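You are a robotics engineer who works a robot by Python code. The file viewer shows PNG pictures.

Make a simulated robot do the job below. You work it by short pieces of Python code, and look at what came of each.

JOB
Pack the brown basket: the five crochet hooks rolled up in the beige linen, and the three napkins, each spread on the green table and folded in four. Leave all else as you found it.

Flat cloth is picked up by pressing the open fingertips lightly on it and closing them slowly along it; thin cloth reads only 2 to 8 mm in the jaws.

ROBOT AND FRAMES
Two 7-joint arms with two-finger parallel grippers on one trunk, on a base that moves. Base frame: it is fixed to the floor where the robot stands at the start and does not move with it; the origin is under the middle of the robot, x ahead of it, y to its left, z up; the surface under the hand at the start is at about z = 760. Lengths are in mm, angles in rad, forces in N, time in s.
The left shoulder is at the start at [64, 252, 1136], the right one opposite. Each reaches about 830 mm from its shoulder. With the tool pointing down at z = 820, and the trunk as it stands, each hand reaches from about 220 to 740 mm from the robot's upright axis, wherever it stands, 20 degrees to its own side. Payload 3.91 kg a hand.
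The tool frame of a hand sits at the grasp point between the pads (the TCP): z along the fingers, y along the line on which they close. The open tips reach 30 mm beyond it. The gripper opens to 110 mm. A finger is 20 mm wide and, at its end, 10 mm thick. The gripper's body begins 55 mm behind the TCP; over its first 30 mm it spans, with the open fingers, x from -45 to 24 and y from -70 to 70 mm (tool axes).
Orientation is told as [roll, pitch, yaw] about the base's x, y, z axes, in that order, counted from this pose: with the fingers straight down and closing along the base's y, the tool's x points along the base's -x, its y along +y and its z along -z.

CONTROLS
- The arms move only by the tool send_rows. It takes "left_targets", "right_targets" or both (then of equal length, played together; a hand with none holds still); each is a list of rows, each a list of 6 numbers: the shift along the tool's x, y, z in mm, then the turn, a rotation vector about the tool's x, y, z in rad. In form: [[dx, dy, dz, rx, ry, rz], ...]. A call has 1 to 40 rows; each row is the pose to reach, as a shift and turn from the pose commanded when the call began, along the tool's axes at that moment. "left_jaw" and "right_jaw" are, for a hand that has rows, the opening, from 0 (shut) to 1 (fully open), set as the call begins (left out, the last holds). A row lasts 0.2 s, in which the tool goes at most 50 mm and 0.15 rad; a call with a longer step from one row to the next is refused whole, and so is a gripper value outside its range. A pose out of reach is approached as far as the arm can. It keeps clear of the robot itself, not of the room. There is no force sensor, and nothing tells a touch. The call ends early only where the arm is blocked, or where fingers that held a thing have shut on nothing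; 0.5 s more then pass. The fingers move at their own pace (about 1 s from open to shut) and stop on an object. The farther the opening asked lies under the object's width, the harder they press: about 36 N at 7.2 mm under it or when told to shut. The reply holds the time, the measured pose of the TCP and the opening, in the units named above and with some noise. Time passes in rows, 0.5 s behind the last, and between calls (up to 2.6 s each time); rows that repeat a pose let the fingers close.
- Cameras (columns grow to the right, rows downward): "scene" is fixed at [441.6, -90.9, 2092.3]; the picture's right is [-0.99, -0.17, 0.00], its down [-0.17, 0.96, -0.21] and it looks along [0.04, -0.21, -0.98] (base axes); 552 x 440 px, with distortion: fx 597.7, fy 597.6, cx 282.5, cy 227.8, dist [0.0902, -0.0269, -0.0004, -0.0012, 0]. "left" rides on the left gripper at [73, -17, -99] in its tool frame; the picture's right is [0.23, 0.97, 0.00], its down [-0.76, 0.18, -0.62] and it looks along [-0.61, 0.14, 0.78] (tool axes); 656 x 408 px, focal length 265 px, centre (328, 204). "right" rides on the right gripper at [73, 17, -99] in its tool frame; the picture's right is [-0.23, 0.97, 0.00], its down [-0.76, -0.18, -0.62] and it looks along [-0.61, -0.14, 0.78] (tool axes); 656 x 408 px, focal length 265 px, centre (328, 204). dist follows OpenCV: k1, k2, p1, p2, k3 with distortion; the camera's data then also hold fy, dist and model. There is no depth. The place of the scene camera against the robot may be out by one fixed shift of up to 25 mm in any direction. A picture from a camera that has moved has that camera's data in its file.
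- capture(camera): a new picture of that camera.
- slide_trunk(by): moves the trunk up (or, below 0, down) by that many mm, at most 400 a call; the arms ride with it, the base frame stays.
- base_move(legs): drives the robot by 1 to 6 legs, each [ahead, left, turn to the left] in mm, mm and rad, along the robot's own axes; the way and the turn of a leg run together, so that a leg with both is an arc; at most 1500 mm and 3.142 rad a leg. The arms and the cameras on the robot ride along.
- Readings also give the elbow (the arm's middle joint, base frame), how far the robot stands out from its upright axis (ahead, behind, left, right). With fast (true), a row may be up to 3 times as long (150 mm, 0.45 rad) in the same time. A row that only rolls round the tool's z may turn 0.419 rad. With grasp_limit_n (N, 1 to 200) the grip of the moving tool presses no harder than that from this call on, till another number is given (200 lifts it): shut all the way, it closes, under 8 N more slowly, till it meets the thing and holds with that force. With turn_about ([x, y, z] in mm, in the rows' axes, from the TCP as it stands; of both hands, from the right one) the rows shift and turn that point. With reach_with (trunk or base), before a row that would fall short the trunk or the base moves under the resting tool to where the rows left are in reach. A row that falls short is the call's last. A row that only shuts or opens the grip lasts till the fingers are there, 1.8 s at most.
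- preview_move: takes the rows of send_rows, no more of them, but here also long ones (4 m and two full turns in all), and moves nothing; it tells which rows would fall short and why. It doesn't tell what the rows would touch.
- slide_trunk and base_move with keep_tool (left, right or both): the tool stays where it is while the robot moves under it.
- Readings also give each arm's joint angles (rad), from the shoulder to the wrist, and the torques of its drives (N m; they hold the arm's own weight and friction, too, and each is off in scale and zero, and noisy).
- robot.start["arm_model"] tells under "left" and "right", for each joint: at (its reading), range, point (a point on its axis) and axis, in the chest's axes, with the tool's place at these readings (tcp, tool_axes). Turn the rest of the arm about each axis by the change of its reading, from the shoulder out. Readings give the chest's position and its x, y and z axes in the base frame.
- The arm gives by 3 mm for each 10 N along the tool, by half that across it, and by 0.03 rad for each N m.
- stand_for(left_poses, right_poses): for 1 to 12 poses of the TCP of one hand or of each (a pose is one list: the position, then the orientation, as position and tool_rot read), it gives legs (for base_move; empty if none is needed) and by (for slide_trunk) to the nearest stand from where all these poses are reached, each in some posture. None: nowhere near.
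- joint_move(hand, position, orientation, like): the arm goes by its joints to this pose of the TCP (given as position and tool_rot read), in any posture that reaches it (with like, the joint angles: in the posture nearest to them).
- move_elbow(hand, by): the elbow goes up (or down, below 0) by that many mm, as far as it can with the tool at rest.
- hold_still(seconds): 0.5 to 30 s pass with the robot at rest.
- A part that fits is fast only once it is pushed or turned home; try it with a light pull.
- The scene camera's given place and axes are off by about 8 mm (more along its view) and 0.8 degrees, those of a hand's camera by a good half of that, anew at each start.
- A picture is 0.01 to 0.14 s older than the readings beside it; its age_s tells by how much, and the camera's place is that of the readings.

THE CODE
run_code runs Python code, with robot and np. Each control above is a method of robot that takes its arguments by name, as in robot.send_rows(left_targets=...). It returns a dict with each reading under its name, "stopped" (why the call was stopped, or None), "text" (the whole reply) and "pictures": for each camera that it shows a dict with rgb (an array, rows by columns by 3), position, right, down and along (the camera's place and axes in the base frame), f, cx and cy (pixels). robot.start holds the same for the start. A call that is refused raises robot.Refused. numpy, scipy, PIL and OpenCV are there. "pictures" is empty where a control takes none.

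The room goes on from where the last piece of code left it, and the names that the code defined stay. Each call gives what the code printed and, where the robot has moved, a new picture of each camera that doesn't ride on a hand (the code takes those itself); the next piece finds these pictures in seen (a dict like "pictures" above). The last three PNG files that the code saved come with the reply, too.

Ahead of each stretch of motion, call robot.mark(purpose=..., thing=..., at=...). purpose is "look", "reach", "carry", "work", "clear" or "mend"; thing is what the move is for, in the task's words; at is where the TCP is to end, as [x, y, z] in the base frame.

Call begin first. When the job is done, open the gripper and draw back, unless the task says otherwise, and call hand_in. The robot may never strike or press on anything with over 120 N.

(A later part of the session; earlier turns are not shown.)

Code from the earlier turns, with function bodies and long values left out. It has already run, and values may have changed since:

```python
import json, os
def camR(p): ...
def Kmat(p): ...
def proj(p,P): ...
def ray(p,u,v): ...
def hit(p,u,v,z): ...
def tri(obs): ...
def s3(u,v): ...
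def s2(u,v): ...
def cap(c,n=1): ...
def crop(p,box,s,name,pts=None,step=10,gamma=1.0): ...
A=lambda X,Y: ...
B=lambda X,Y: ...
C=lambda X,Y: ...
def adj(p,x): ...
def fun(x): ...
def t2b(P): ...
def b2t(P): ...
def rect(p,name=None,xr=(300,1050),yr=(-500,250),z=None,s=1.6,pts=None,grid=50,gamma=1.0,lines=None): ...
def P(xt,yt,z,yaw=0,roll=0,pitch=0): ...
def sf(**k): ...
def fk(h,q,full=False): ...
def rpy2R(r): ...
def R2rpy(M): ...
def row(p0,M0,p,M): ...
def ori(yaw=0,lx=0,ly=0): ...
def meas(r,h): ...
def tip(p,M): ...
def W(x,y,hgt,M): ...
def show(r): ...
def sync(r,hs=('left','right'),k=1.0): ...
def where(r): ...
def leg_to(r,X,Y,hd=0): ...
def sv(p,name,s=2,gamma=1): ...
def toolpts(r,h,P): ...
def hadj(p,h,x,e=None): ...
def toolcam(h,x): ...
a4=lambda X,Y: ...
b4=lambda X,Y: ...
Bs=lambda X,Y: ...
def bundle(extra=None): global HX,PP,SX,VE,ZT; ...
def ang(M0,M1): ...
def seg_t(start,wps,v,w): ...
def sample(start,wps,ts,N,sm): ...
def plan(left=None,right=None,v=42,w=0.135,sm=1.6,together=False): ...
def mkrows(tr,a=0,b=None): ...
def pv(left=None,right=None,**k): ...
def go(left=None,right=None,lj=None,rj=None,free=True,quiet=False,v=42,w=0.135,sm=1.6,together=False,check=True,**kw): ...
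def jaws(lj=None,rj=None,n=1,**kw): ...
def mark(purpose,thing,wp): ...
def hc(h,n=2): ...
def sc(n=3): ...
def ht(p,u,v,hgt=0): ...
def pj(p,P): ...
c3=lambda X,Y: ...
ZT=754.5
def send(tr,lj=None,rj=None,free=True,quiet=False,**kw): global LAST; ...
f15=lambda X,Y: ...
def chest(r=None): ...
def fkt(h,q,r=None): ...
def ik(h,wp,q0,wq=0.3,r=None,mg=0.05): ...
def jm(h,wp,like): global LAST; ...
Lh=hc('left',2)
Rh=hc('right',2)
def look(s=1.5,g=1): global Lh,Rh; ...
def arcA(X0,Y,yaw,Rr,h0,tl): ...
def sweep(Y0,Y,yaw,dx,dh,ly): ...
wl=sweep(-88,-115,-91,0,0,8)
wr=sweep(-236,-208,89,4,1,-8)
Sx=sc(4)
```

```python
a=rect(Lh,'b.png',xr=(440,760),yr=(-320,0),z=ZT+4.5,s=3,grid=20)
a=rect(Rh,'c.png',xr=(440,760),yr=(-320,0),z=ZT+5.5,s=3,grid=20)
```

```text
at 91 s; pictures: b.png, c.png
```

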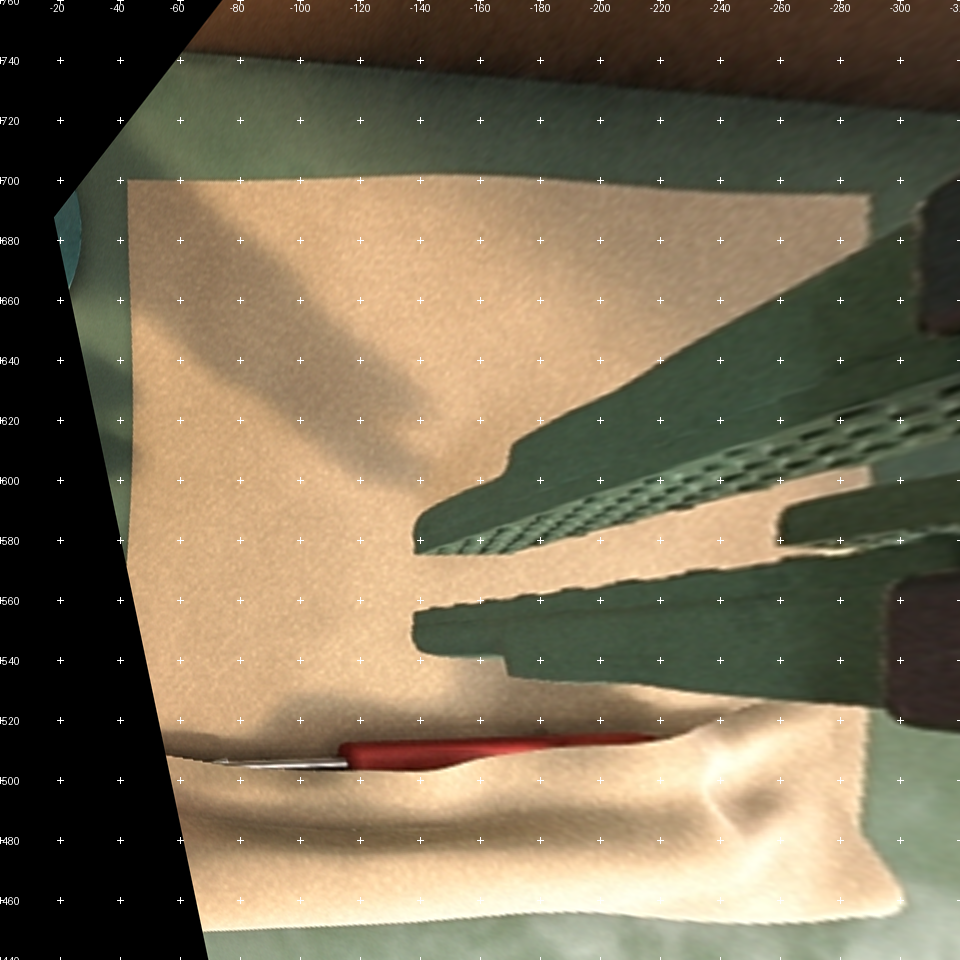

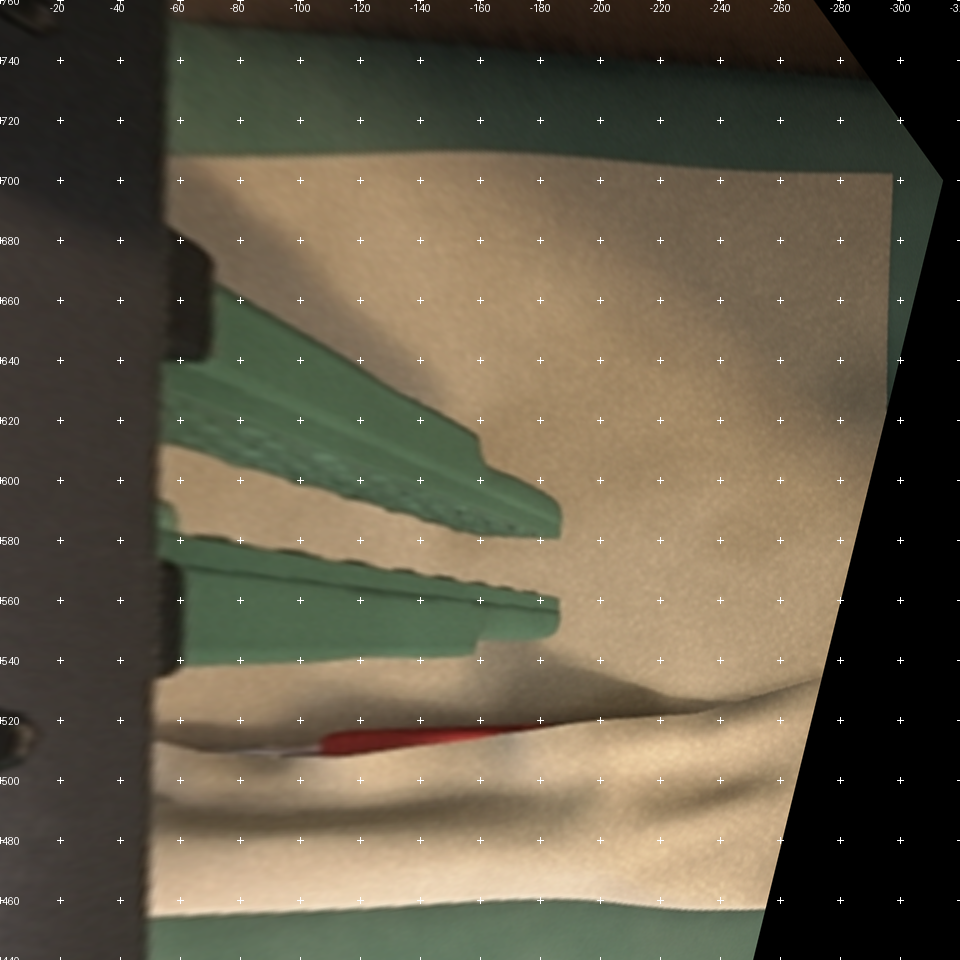

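```python
ML=ori(-90); MR=ori(90)
wl=[W(660,-96,45,ML),W(683,-94,20,ML),(*W(683,-94,3.3,ML),12)]
wr=[W(660,-234,45,MR),W(686,-239,20,MR),(*W(686,-239,4.3,MR),12)]
mark('reach','beige linen',wl[-1])
r=go(left=wl,right=wr,lj=28,rj=28,together=True)
look(2)
```

```text
left tip [681.9 -93.5   3.7] err [-1.2  0.6  0.4] w 27.9 elbow [ 504.  147. 1057.] q [ 1.81 -0.06 -1.73  0.94  1.46 -1.32 -0.54]
right tip [ 686.9 -238.6    8.5] err [0.9 0.3 4.2] w 27.9 elbow [ 482. -448. 1082.] q [ 1.88  0.52 -1.8   1.38  1.49 -1.25 -0.67]
at 93 s; pictures: scene, a.png
```

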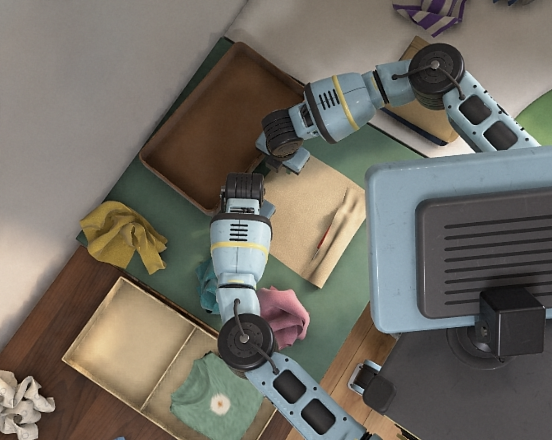

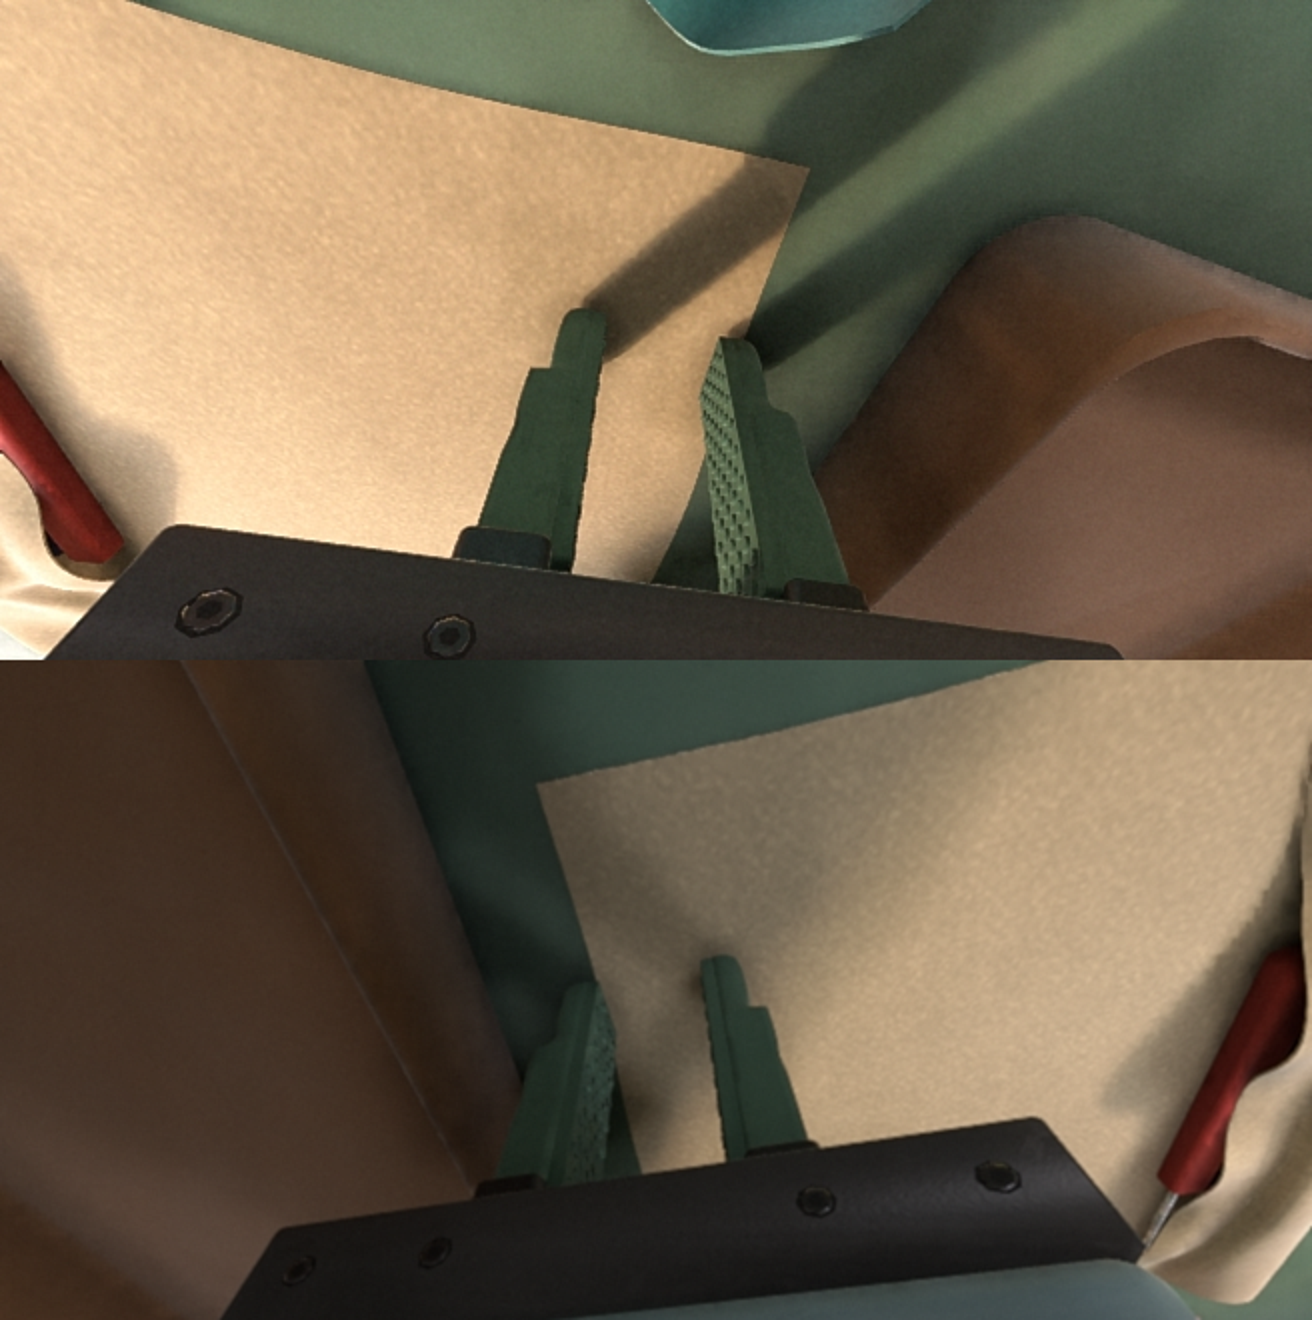

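```python
r=go(left=[(*W(683,-94,1.3,ML),2)],right=[(*W(685,-239,11.5,MR),8),(*W(682,-239,11,MR),8),(*W(682,-239,6.2,MR),8)],sm=0.8)
mark('work','beige linen',W(683,-94,2,ML))
r=jaws(0,0,grasp_limit_n=7,n=3)
r=jaws(0,0,grasp_limit_n=25)
look(2)
```

```text
left tip [682.8 -93.9   3.7] err [-0.3  0.2  2.4] w 27.9 elbow [ 503.  145. 1056.] q [ 1.81 -0.06 -1.73  0.94  1.46 -1.32 -0.55]
right tip [ 682.7 -238.5    8.5] err [0.7 0.4 2.3] w 27.9 elbow [ 481. -451. 1082.] q [ 1.88  0.52 -1.8   1.4   1.48 -1.25 -0.66]
left tip [682.4 -94.3   3.6] err [-0.5 -0.3  2.3] w 1.8 elbow [ 503.  143. 1056.] q [ 1.81 -0.07 -1.72  0.93  1.47 -1.33 -0.55]
right tip [ 682.7 -238.9    8.5] err [0.6 0.2 2.3] w 2.0 elbow [ 481. -451. 1082.] q [ 1.88  0.52 -1.8   1.41  1.48 -1.25 -0.65]
left tip [682.4 -94.3   3.6] err [-0.4 -0.3  2.3] w 1.8 elbow [ 503.  143. 1056.] q [ 1.81 -0.07 -1.72  0.92  1.47 -1.33 -0.55]
right tip [ 682.9 -238.9    8.5] err [0.7 0.2 2.3] w 1.8 elbow [ 481. -451. 1082.] q [ 1.88  0.52 -1.8   1.41  1.48 -1.25 -0.65]
at 97 s; pictures: scene, a.png
```

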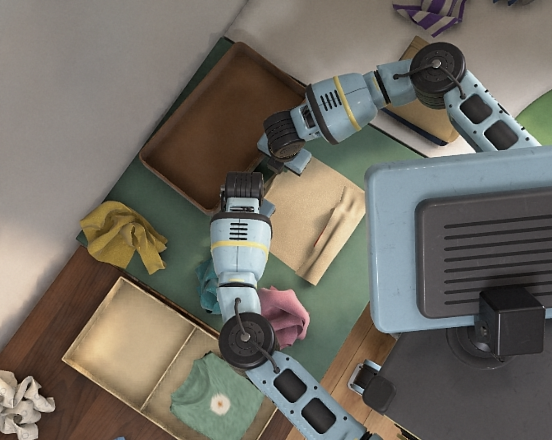

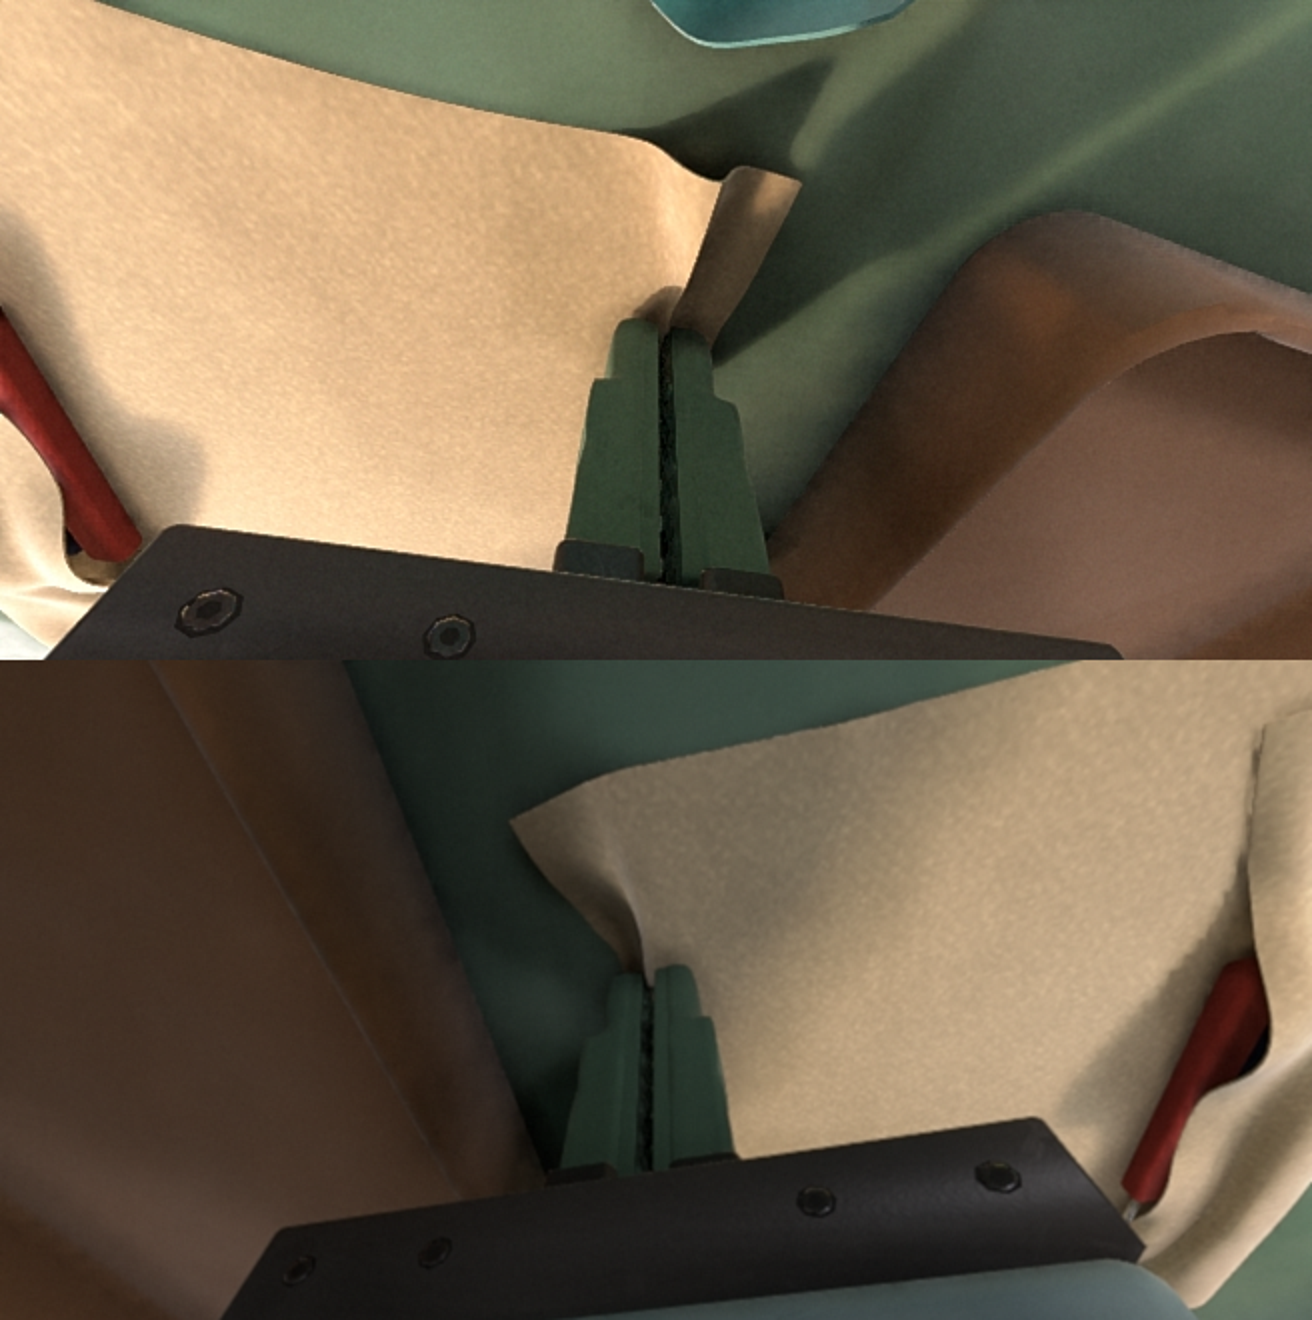

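```python
path=[(672,35,0),(635,95,-3),(575,132,-6),(510,138,-9),(440,115,-12),(400,68,-15)]
wl=[W(x_,-94+6*i/5,h_,ori(-90,lx=t_)) for i,(x_,h_,t_) in enumerate(path)]
wr=[W(x_+12*(682-x_)/282,-239+6*i/5,h_+2,ori(90,lx=t_)) for i,(x_,h_,t_) in enumerate(path)]
mark('work','beige linen',wl[-1])
r=go(left=wl,right=wr,together=True,v=30)
look(2)
Sx=sc(4); rect(Sx,'b.png',xr=(350,600),yr=(-300,0),z=ZT+25,s=4,grid=20,gamma=.8);
```

```text
Traceback (most recent call last):
  File "code40", line 6, in <module>
    r=go(left=wl,right=wr,together=True,v=30)
  File "code13", line 51, in go
    if not t.startswith('every'): raise RuntimeError('preview: '+t)
                                  ^^^^^^^^^^^^^^^^^^^^^^^^^^^^^^^^^
RuntimeError: preview: right hand would fall short: row 12, 13, 14, 15 (row 12: joint 4 at its end (1 is at the shoulder); short by 18.0 mm and 0.017 rad; the last pose is in reach with the trunk moved by 50.0 mm; with reach_with the robot looks for a place from which the rows are in reach)
at 97 s; pictures: scene
```

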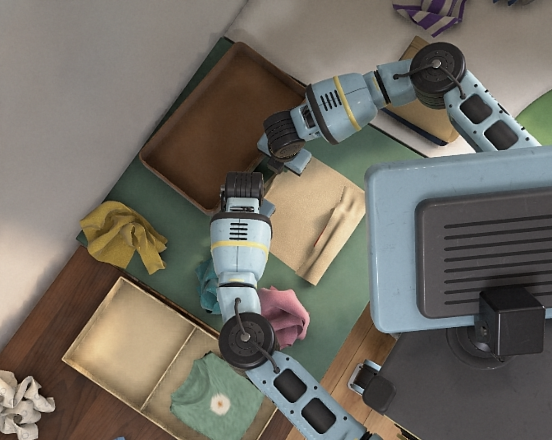

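```python
path=[(672,35,0),(635,95,0),(575,130,0),(510,135,0),(440,110,3),(400,64,7)]
wl=[W(x_,-94+6*i/5,h_,ori(-90,lx=t_)) for i,(x_,h_,t_) in enumerate(path)]
wr=[W(x_+12*(682-x_)/282,-239+6*i/5,h_+2,ori(90,lx=t_)) for i,(x_,h_,t_) in enumerate(path)]
pv(left=wl+[W(385,-88,12,ori(-90,lx=7)),W(355,-88,10,ori(-90,lx=12))],right=wr+[W(397,-233,12,ori(90,lx=7)),W(365,-233,12,ori(90,lx=12))],together=True)
mark('work','beige linen',wl[-1])
r=go(left=wl,right=wr,together=True,v=30)
look(2)
Sx=sc(4); rect(Sx,'b.png',xr=(350,600),yr=(-300,0),z=ZT+25,s=4,grid=20,gamma=.8);
```

```text
13 rows: every row is in reach
left tip [399.3 -88.7  65. ] err [-0.7 -0.6  1. ] w 1.7 elbow [ 511.  206. 1078.] q [ 1.88  0.12 -1.76  2.05  1.44 -1.42  0.36]
right tip [ 412.  -232.    66.6] err [-0.1  0.9  0.6] w 1.8 elbow [ 429. -533. 1108.] q [ 1.96  0.82 -1.87  2.42  1.38 -1.37  0.05]
at 101 s; pictures: scene, a.png, b.png
```

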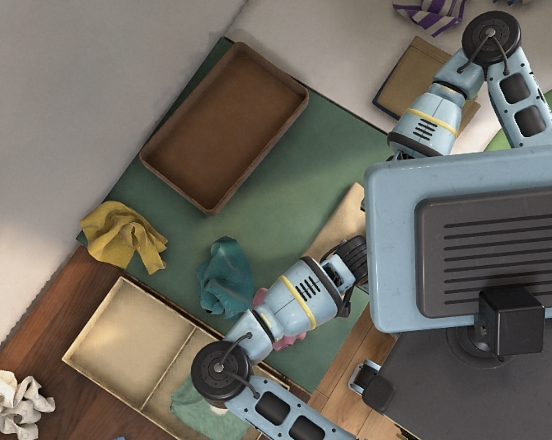

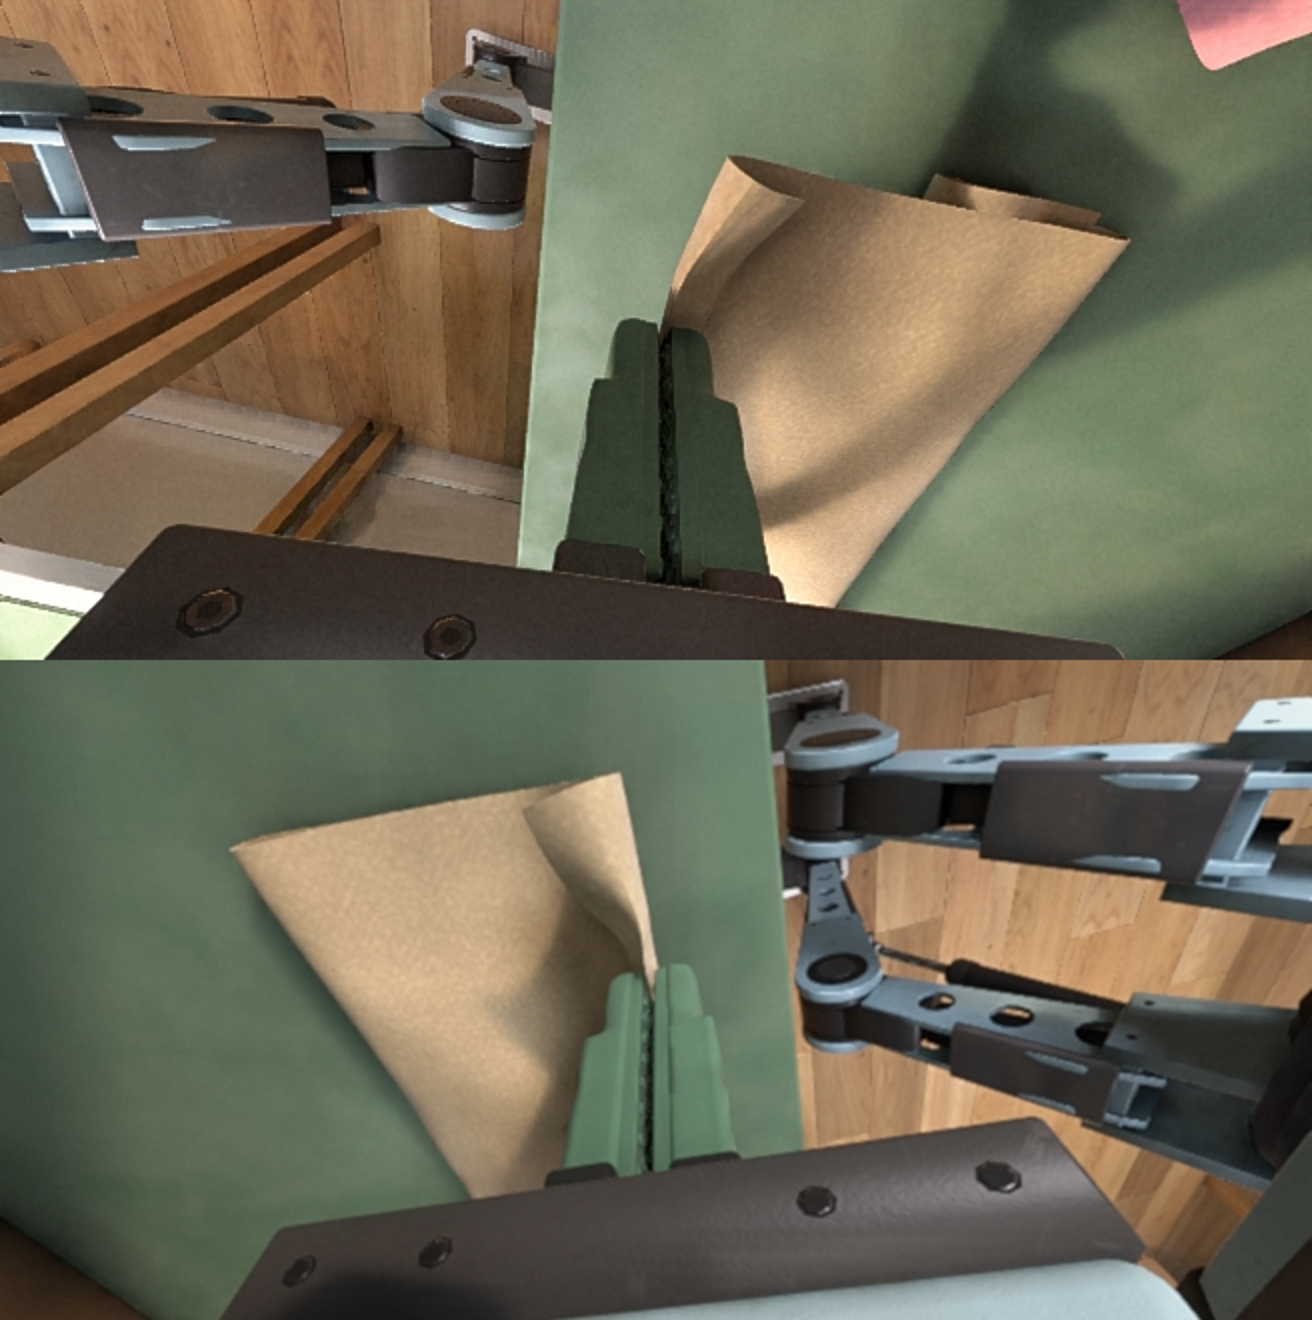

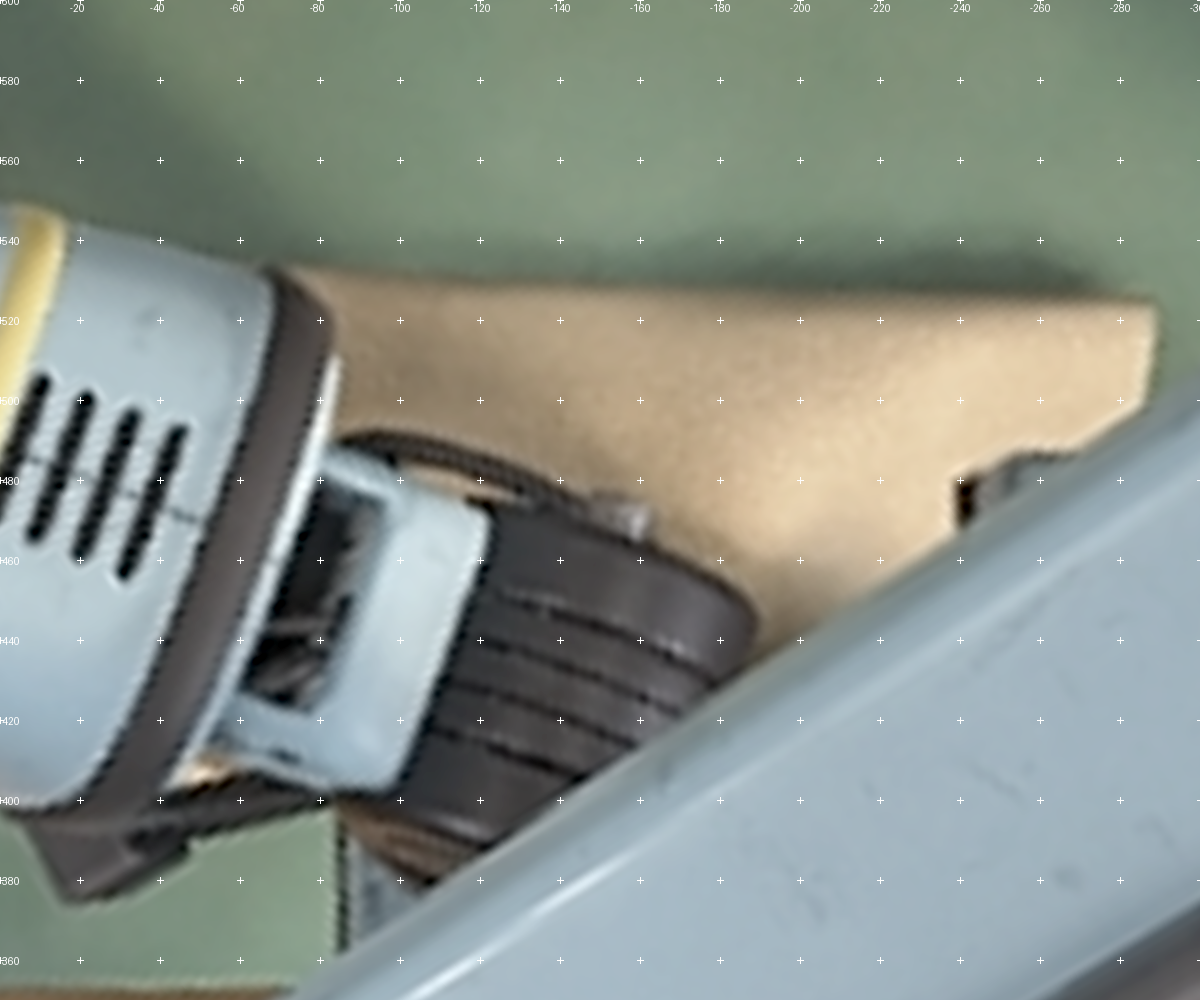

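```python
wl=[W(394,-86,30,ori(-90,lx=7)),(*W(394,-85,9,ori(-90,lx=7)),14)]
wr=[W(409,-230,32,ori(90,lx=7)),(*W(412,-229,10.5,ori(90,lx=7)),14)]
r=go(left=wl,right=wr,together=True,v=25)
look(1.5); os.replace('a.png','c.png')
wl=[(*W(392,-85,9,ori(-90,lx=7)),2),(*W(358,-85,9,ori(-90,lx=10)),12),W(362,-85,45,ori(-90,lx=10))]
wr=[(*W(410,-229,10.5,ori(90,lx=7)),2),(*W(374,-229,10.5,ori(90,lx=10)),12),W(385,-229,45,ori(90,lx=10))]
mark('clear','beige linen',wl[-1])
r=go(left=wl,right=wr,together=True,lj=14,rj=14,sm=1.2)
look(2)
```

```text
left tip [393.5 -85.7  10.4] err [-0.6 -0.6  1.4] w 1.7 elbow [ 504.  206. 1045.] q [ 1.78  0.12 -1.85  2.    1.32 -1.36  0.35]
right tip [ 411.7 -228.2   12. ] err [-0.5  0.8  1.5] w 1.8 elbow [ 432. -524. 1075.] q [ 1.84  0.78 -1.94  2.34  1.22 -1.31  0.04]
left tip [361.9 -85.2  45.2] err [-0.1 -0.2  0.2] w 13.7 elbow [ 507.  201. 1058.] q [ 1.82  0.11 -1.8   2.09  1.42 -1.39  0.43]
right tip [ 385.6 -229.4   45.3] err [ 0.7 -0.5  0.3] w 13.9 elbow [ 431. -529. 1091.] q [ 1.89  0.8  -1.91  2.43  1.34 -1.35  0.08]
at 104 s; pictures: scene, c.png, a.png
```

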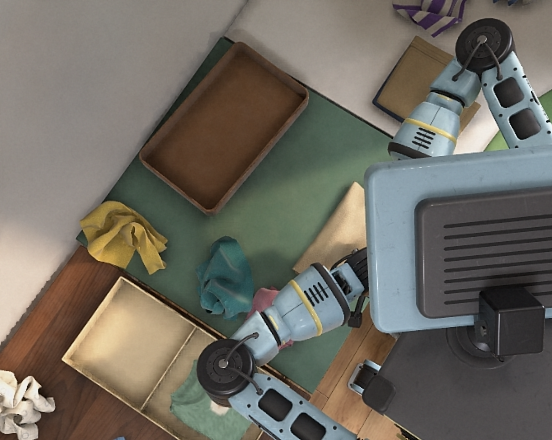

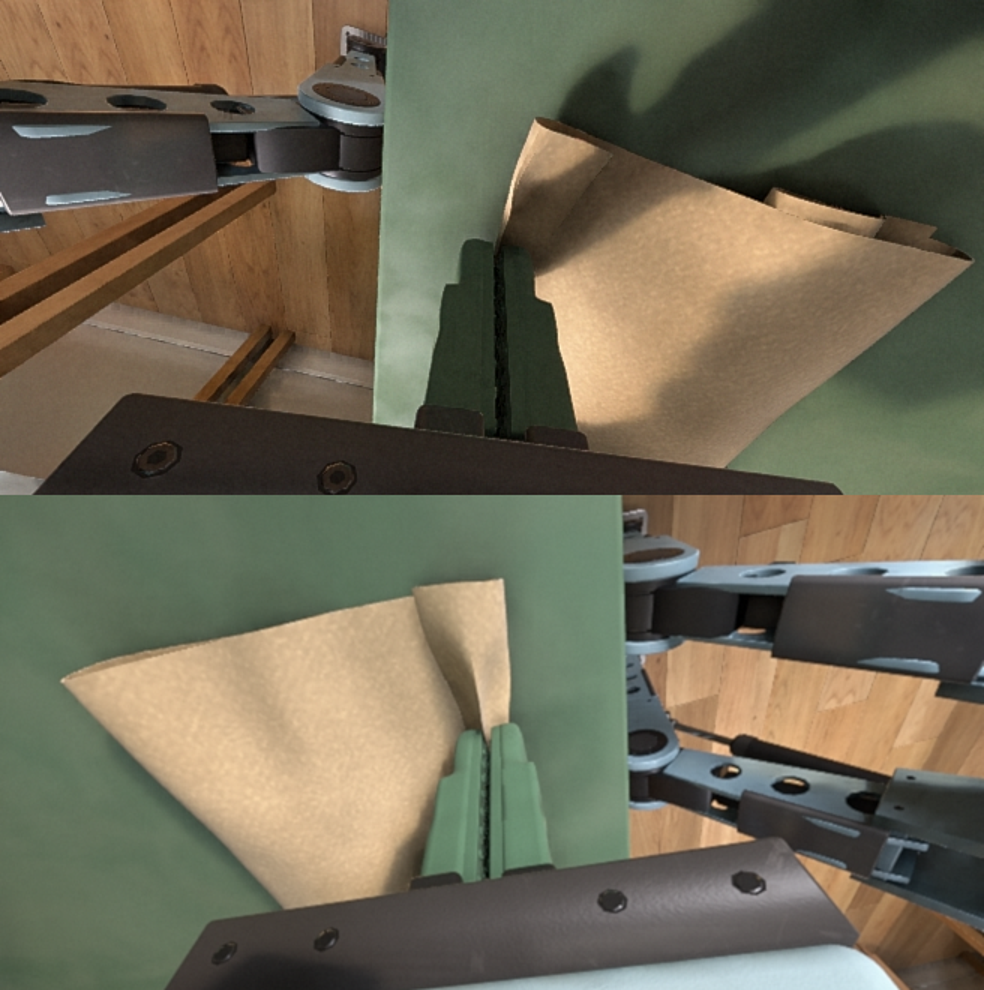

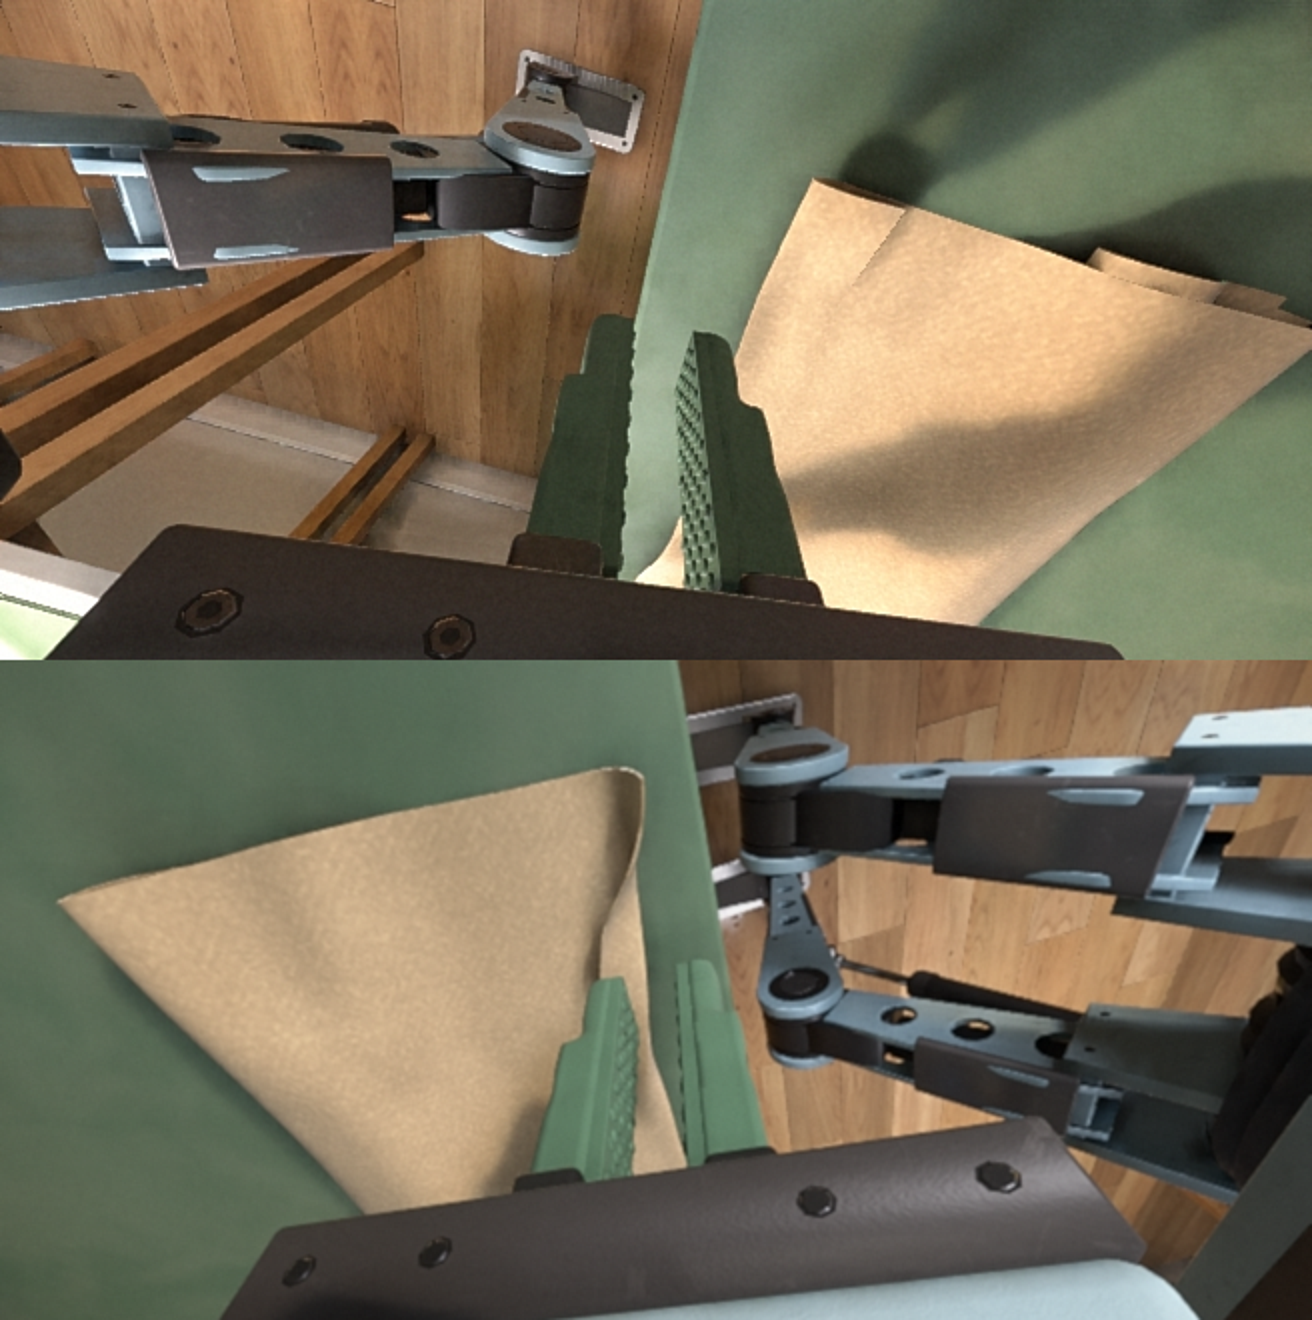

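```python
for uv,hg in(((1100,249),8),((1283,297),12),((1225,283),12),((815,180),8),((905,208),8)): print(ht(Lh,*s2(*uv),hg))
print(ht(Rh,*s2(60,902-660),12),ht(Rh,*s2(360,1210-660),15))
MLb=ori(-89,ly=10); MRb=ori(91,ly=-10)
wl=[W(430,-105,75,ori(-90,lx=4,ly=5)),W(503,-124,55,MLb),(*W(503,-124,38,MLb),20)]
wr=[W(440,-218,75,ori(90,lx=4,ly=-5)),W(509,-205,55,MRb),(*W(509,-205,39,MRb),20)]
mark('reach','beige linen roll',wl[-1])
r=go(left=wl,right=wr,together=True,lj=84,rj=84)
look(2)
```

```text
[466.75 -38.06   8.  ]
[511.96 -36.31  12.  ]
[497.13 -36.91  12.  ]
[389.66 -41.12   8.  ]
[415.04 -41.6    8.  ]
[ 532.4  -289.41   12.  ] [ 525.82 -153.99   15.  ]
left tip [ 502.6 -123.7   38.4] err [-0.4  0.3  0.4] w 83.7 elbow [ 508.  219. 1063.] q [ 1.84  0.16 -1.75  1.81  1.3  -1.25  0.14]
right tip [ 509.9 -204.8   39.1] err [0.8 0.2 0.1] w 83.9 elbow [ 431. -530. 1093.] q [ 1.9   0.81 -1.84  2.16  1.31 -1.15 -0.19]
at 106 s; pictures: scene, a.png
```

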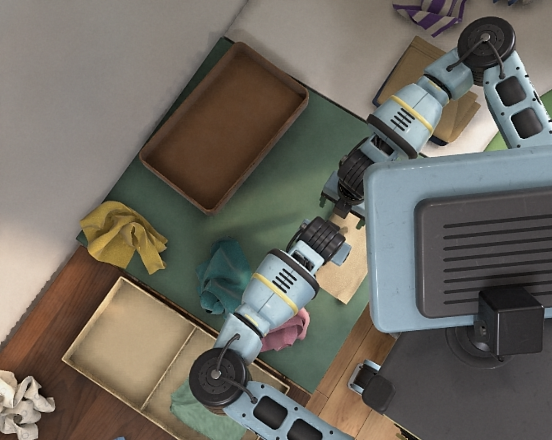

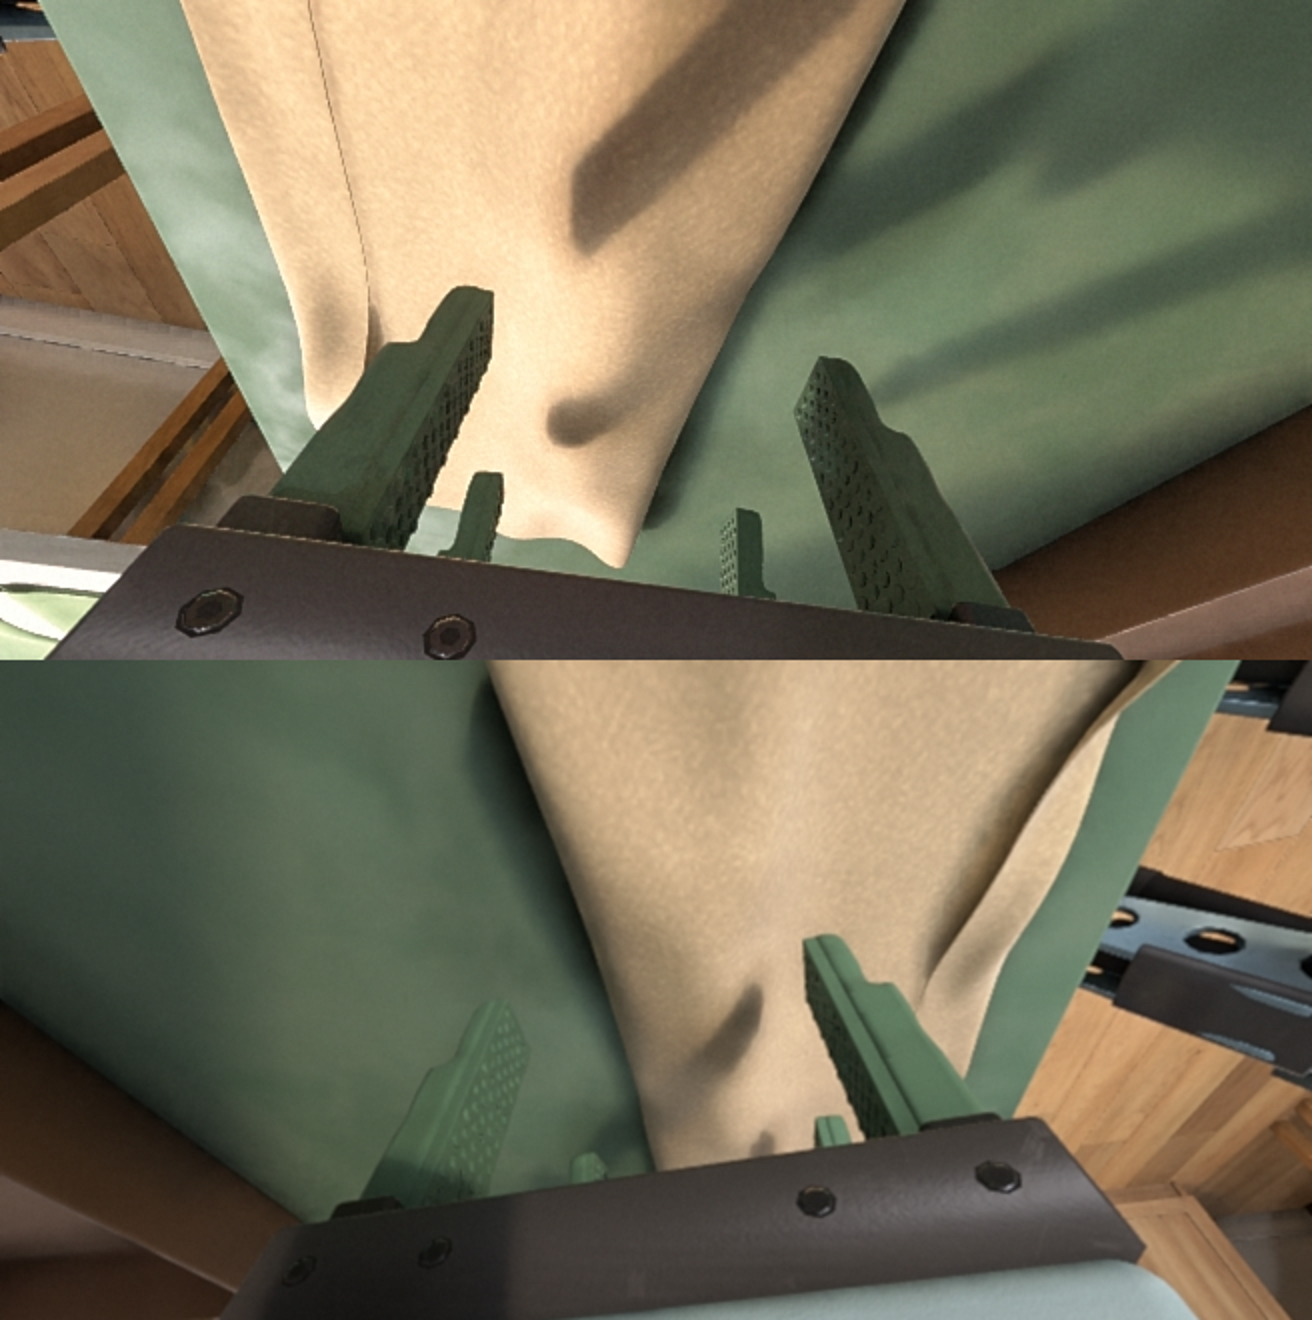

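```python
r=go(left=[(*W(502,-124,8.3,MLb),15)],right=[(*W(507,-205,10.3,MRb),15)],together=True)
mark('work','beige linen roll',W(502,-124,8.3,MLb))
r=jaws(0,0,grasp_limit_n=10,n=2)
look(2)
```

```text
left tip [ 501.3 -123.6    8.7] err [-0.6  0.3  0.5] w 83.7 elbow [ 503.  216. 1046.] q [ 1.78  0.15 -1.78  1.77  1.25 -1.21  0.13]
right tip [ 507.4 -204.8   10.3] err [ 0.4  0.2 -0. ] w 83.9 elbow [ 431. -526. 1077.] q [ 1.84  0.79 -1.86  2.12  1.25 -1.12 -0.19]
left tip [ 501.6 -124.1    8.9] err [-0.4 -0.1  0.7] w 46.3 elbow [ 503.  216. 1046.] q [ 1.78  0.15 -1.78  1.77  1.25 -1.21  0.13]
right tip [ 506.7 -204.6   10.7] err [-0.2  0.4  0.4] w 45.6 elbow [ 431. -526. 1077.] q [ 1.84  0.79 -1.86  2.12  1.25 -1.12 -0.2 ]
at 114 s; pictures: scene, a.png
```

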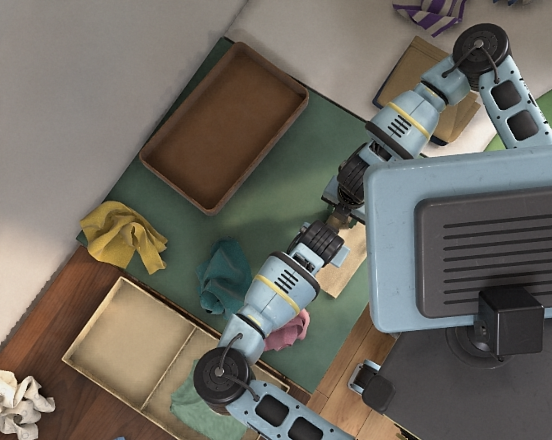

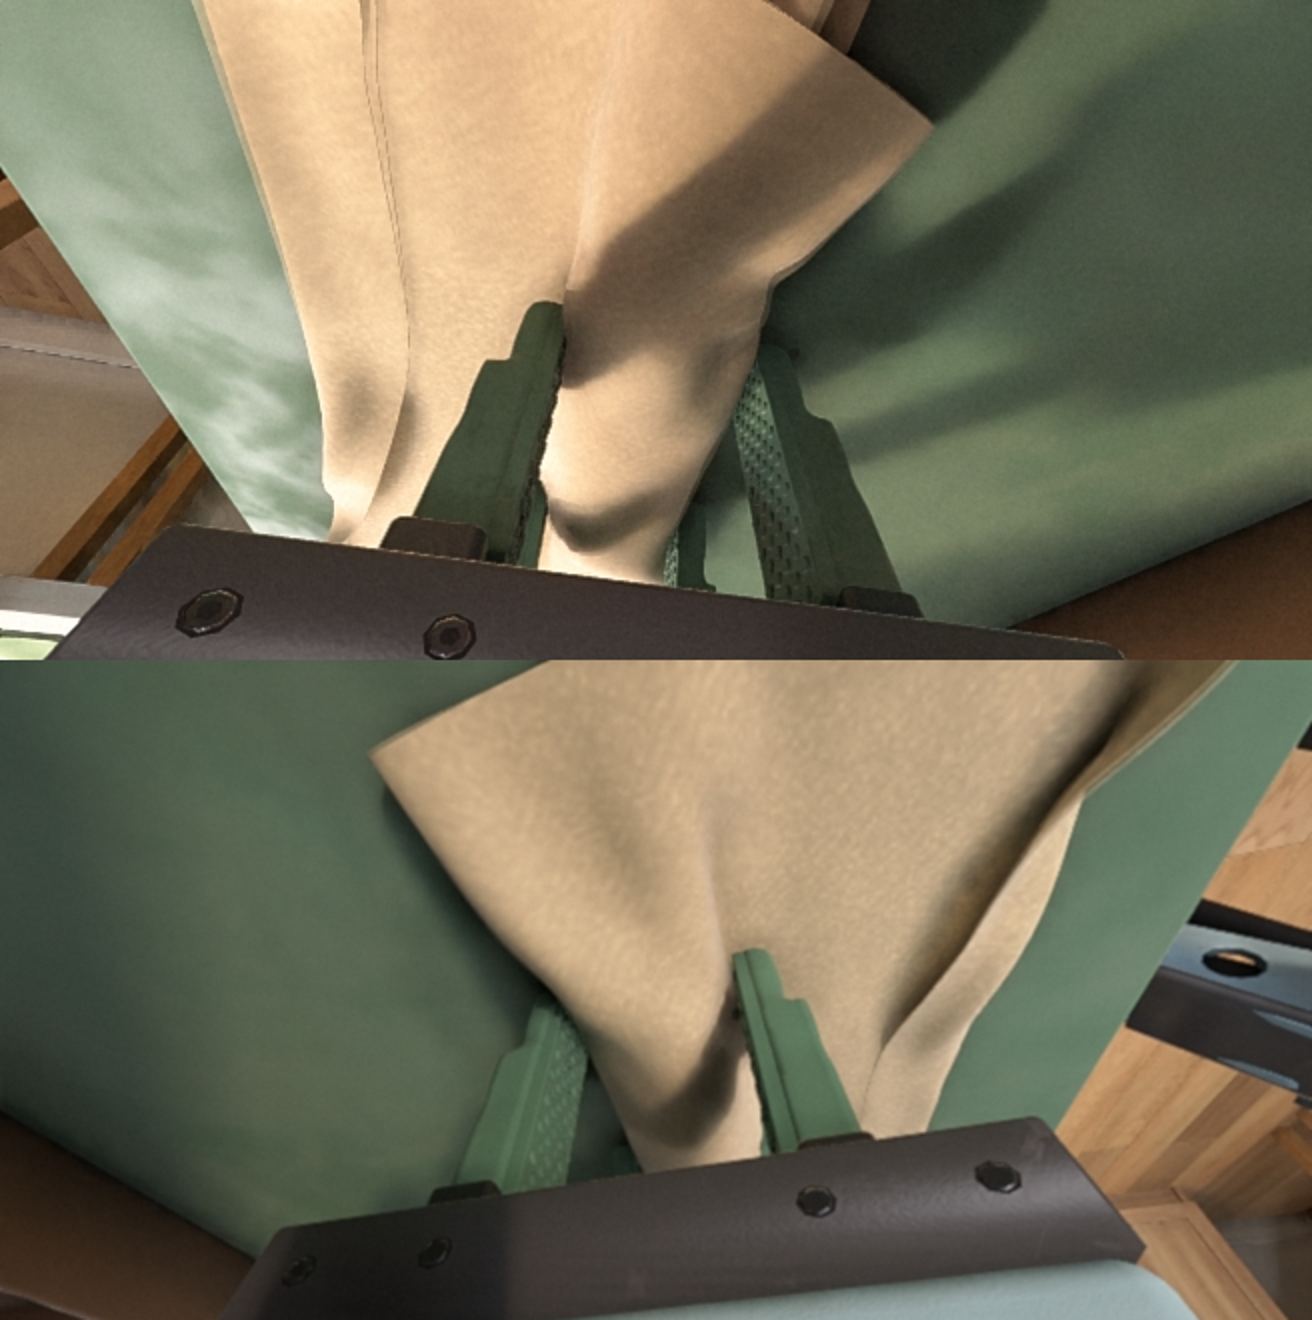

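```python
look(2); r=robot.preview_move(left_targets=[[0,0,-10,0,0,0]]); print(r.keys())
def jawest(h,p):
    tc=toolcam(h,HX[h]); 
    for w in(36,38,40,42,44,46): print(w,(proj(tc,[[9.6,-w/2,30],[9.6,w/2,30]])*2).round(0).ravel())
jawest('left',Lh)
```

```text
dict_keys(['stopped', 'text', 'every row is in reach', 'pictures'])
36 [593. 311. 732. 339.]
38 [589. 310. 735. 339.]
40 [584. 309. 739. 340.]
42 [580. 309. 743. 341.]
44 [576. 308. 747. 341.]
46 [572. 307. 750. 342.]
at 122 s; pictures: scene, a.png
```

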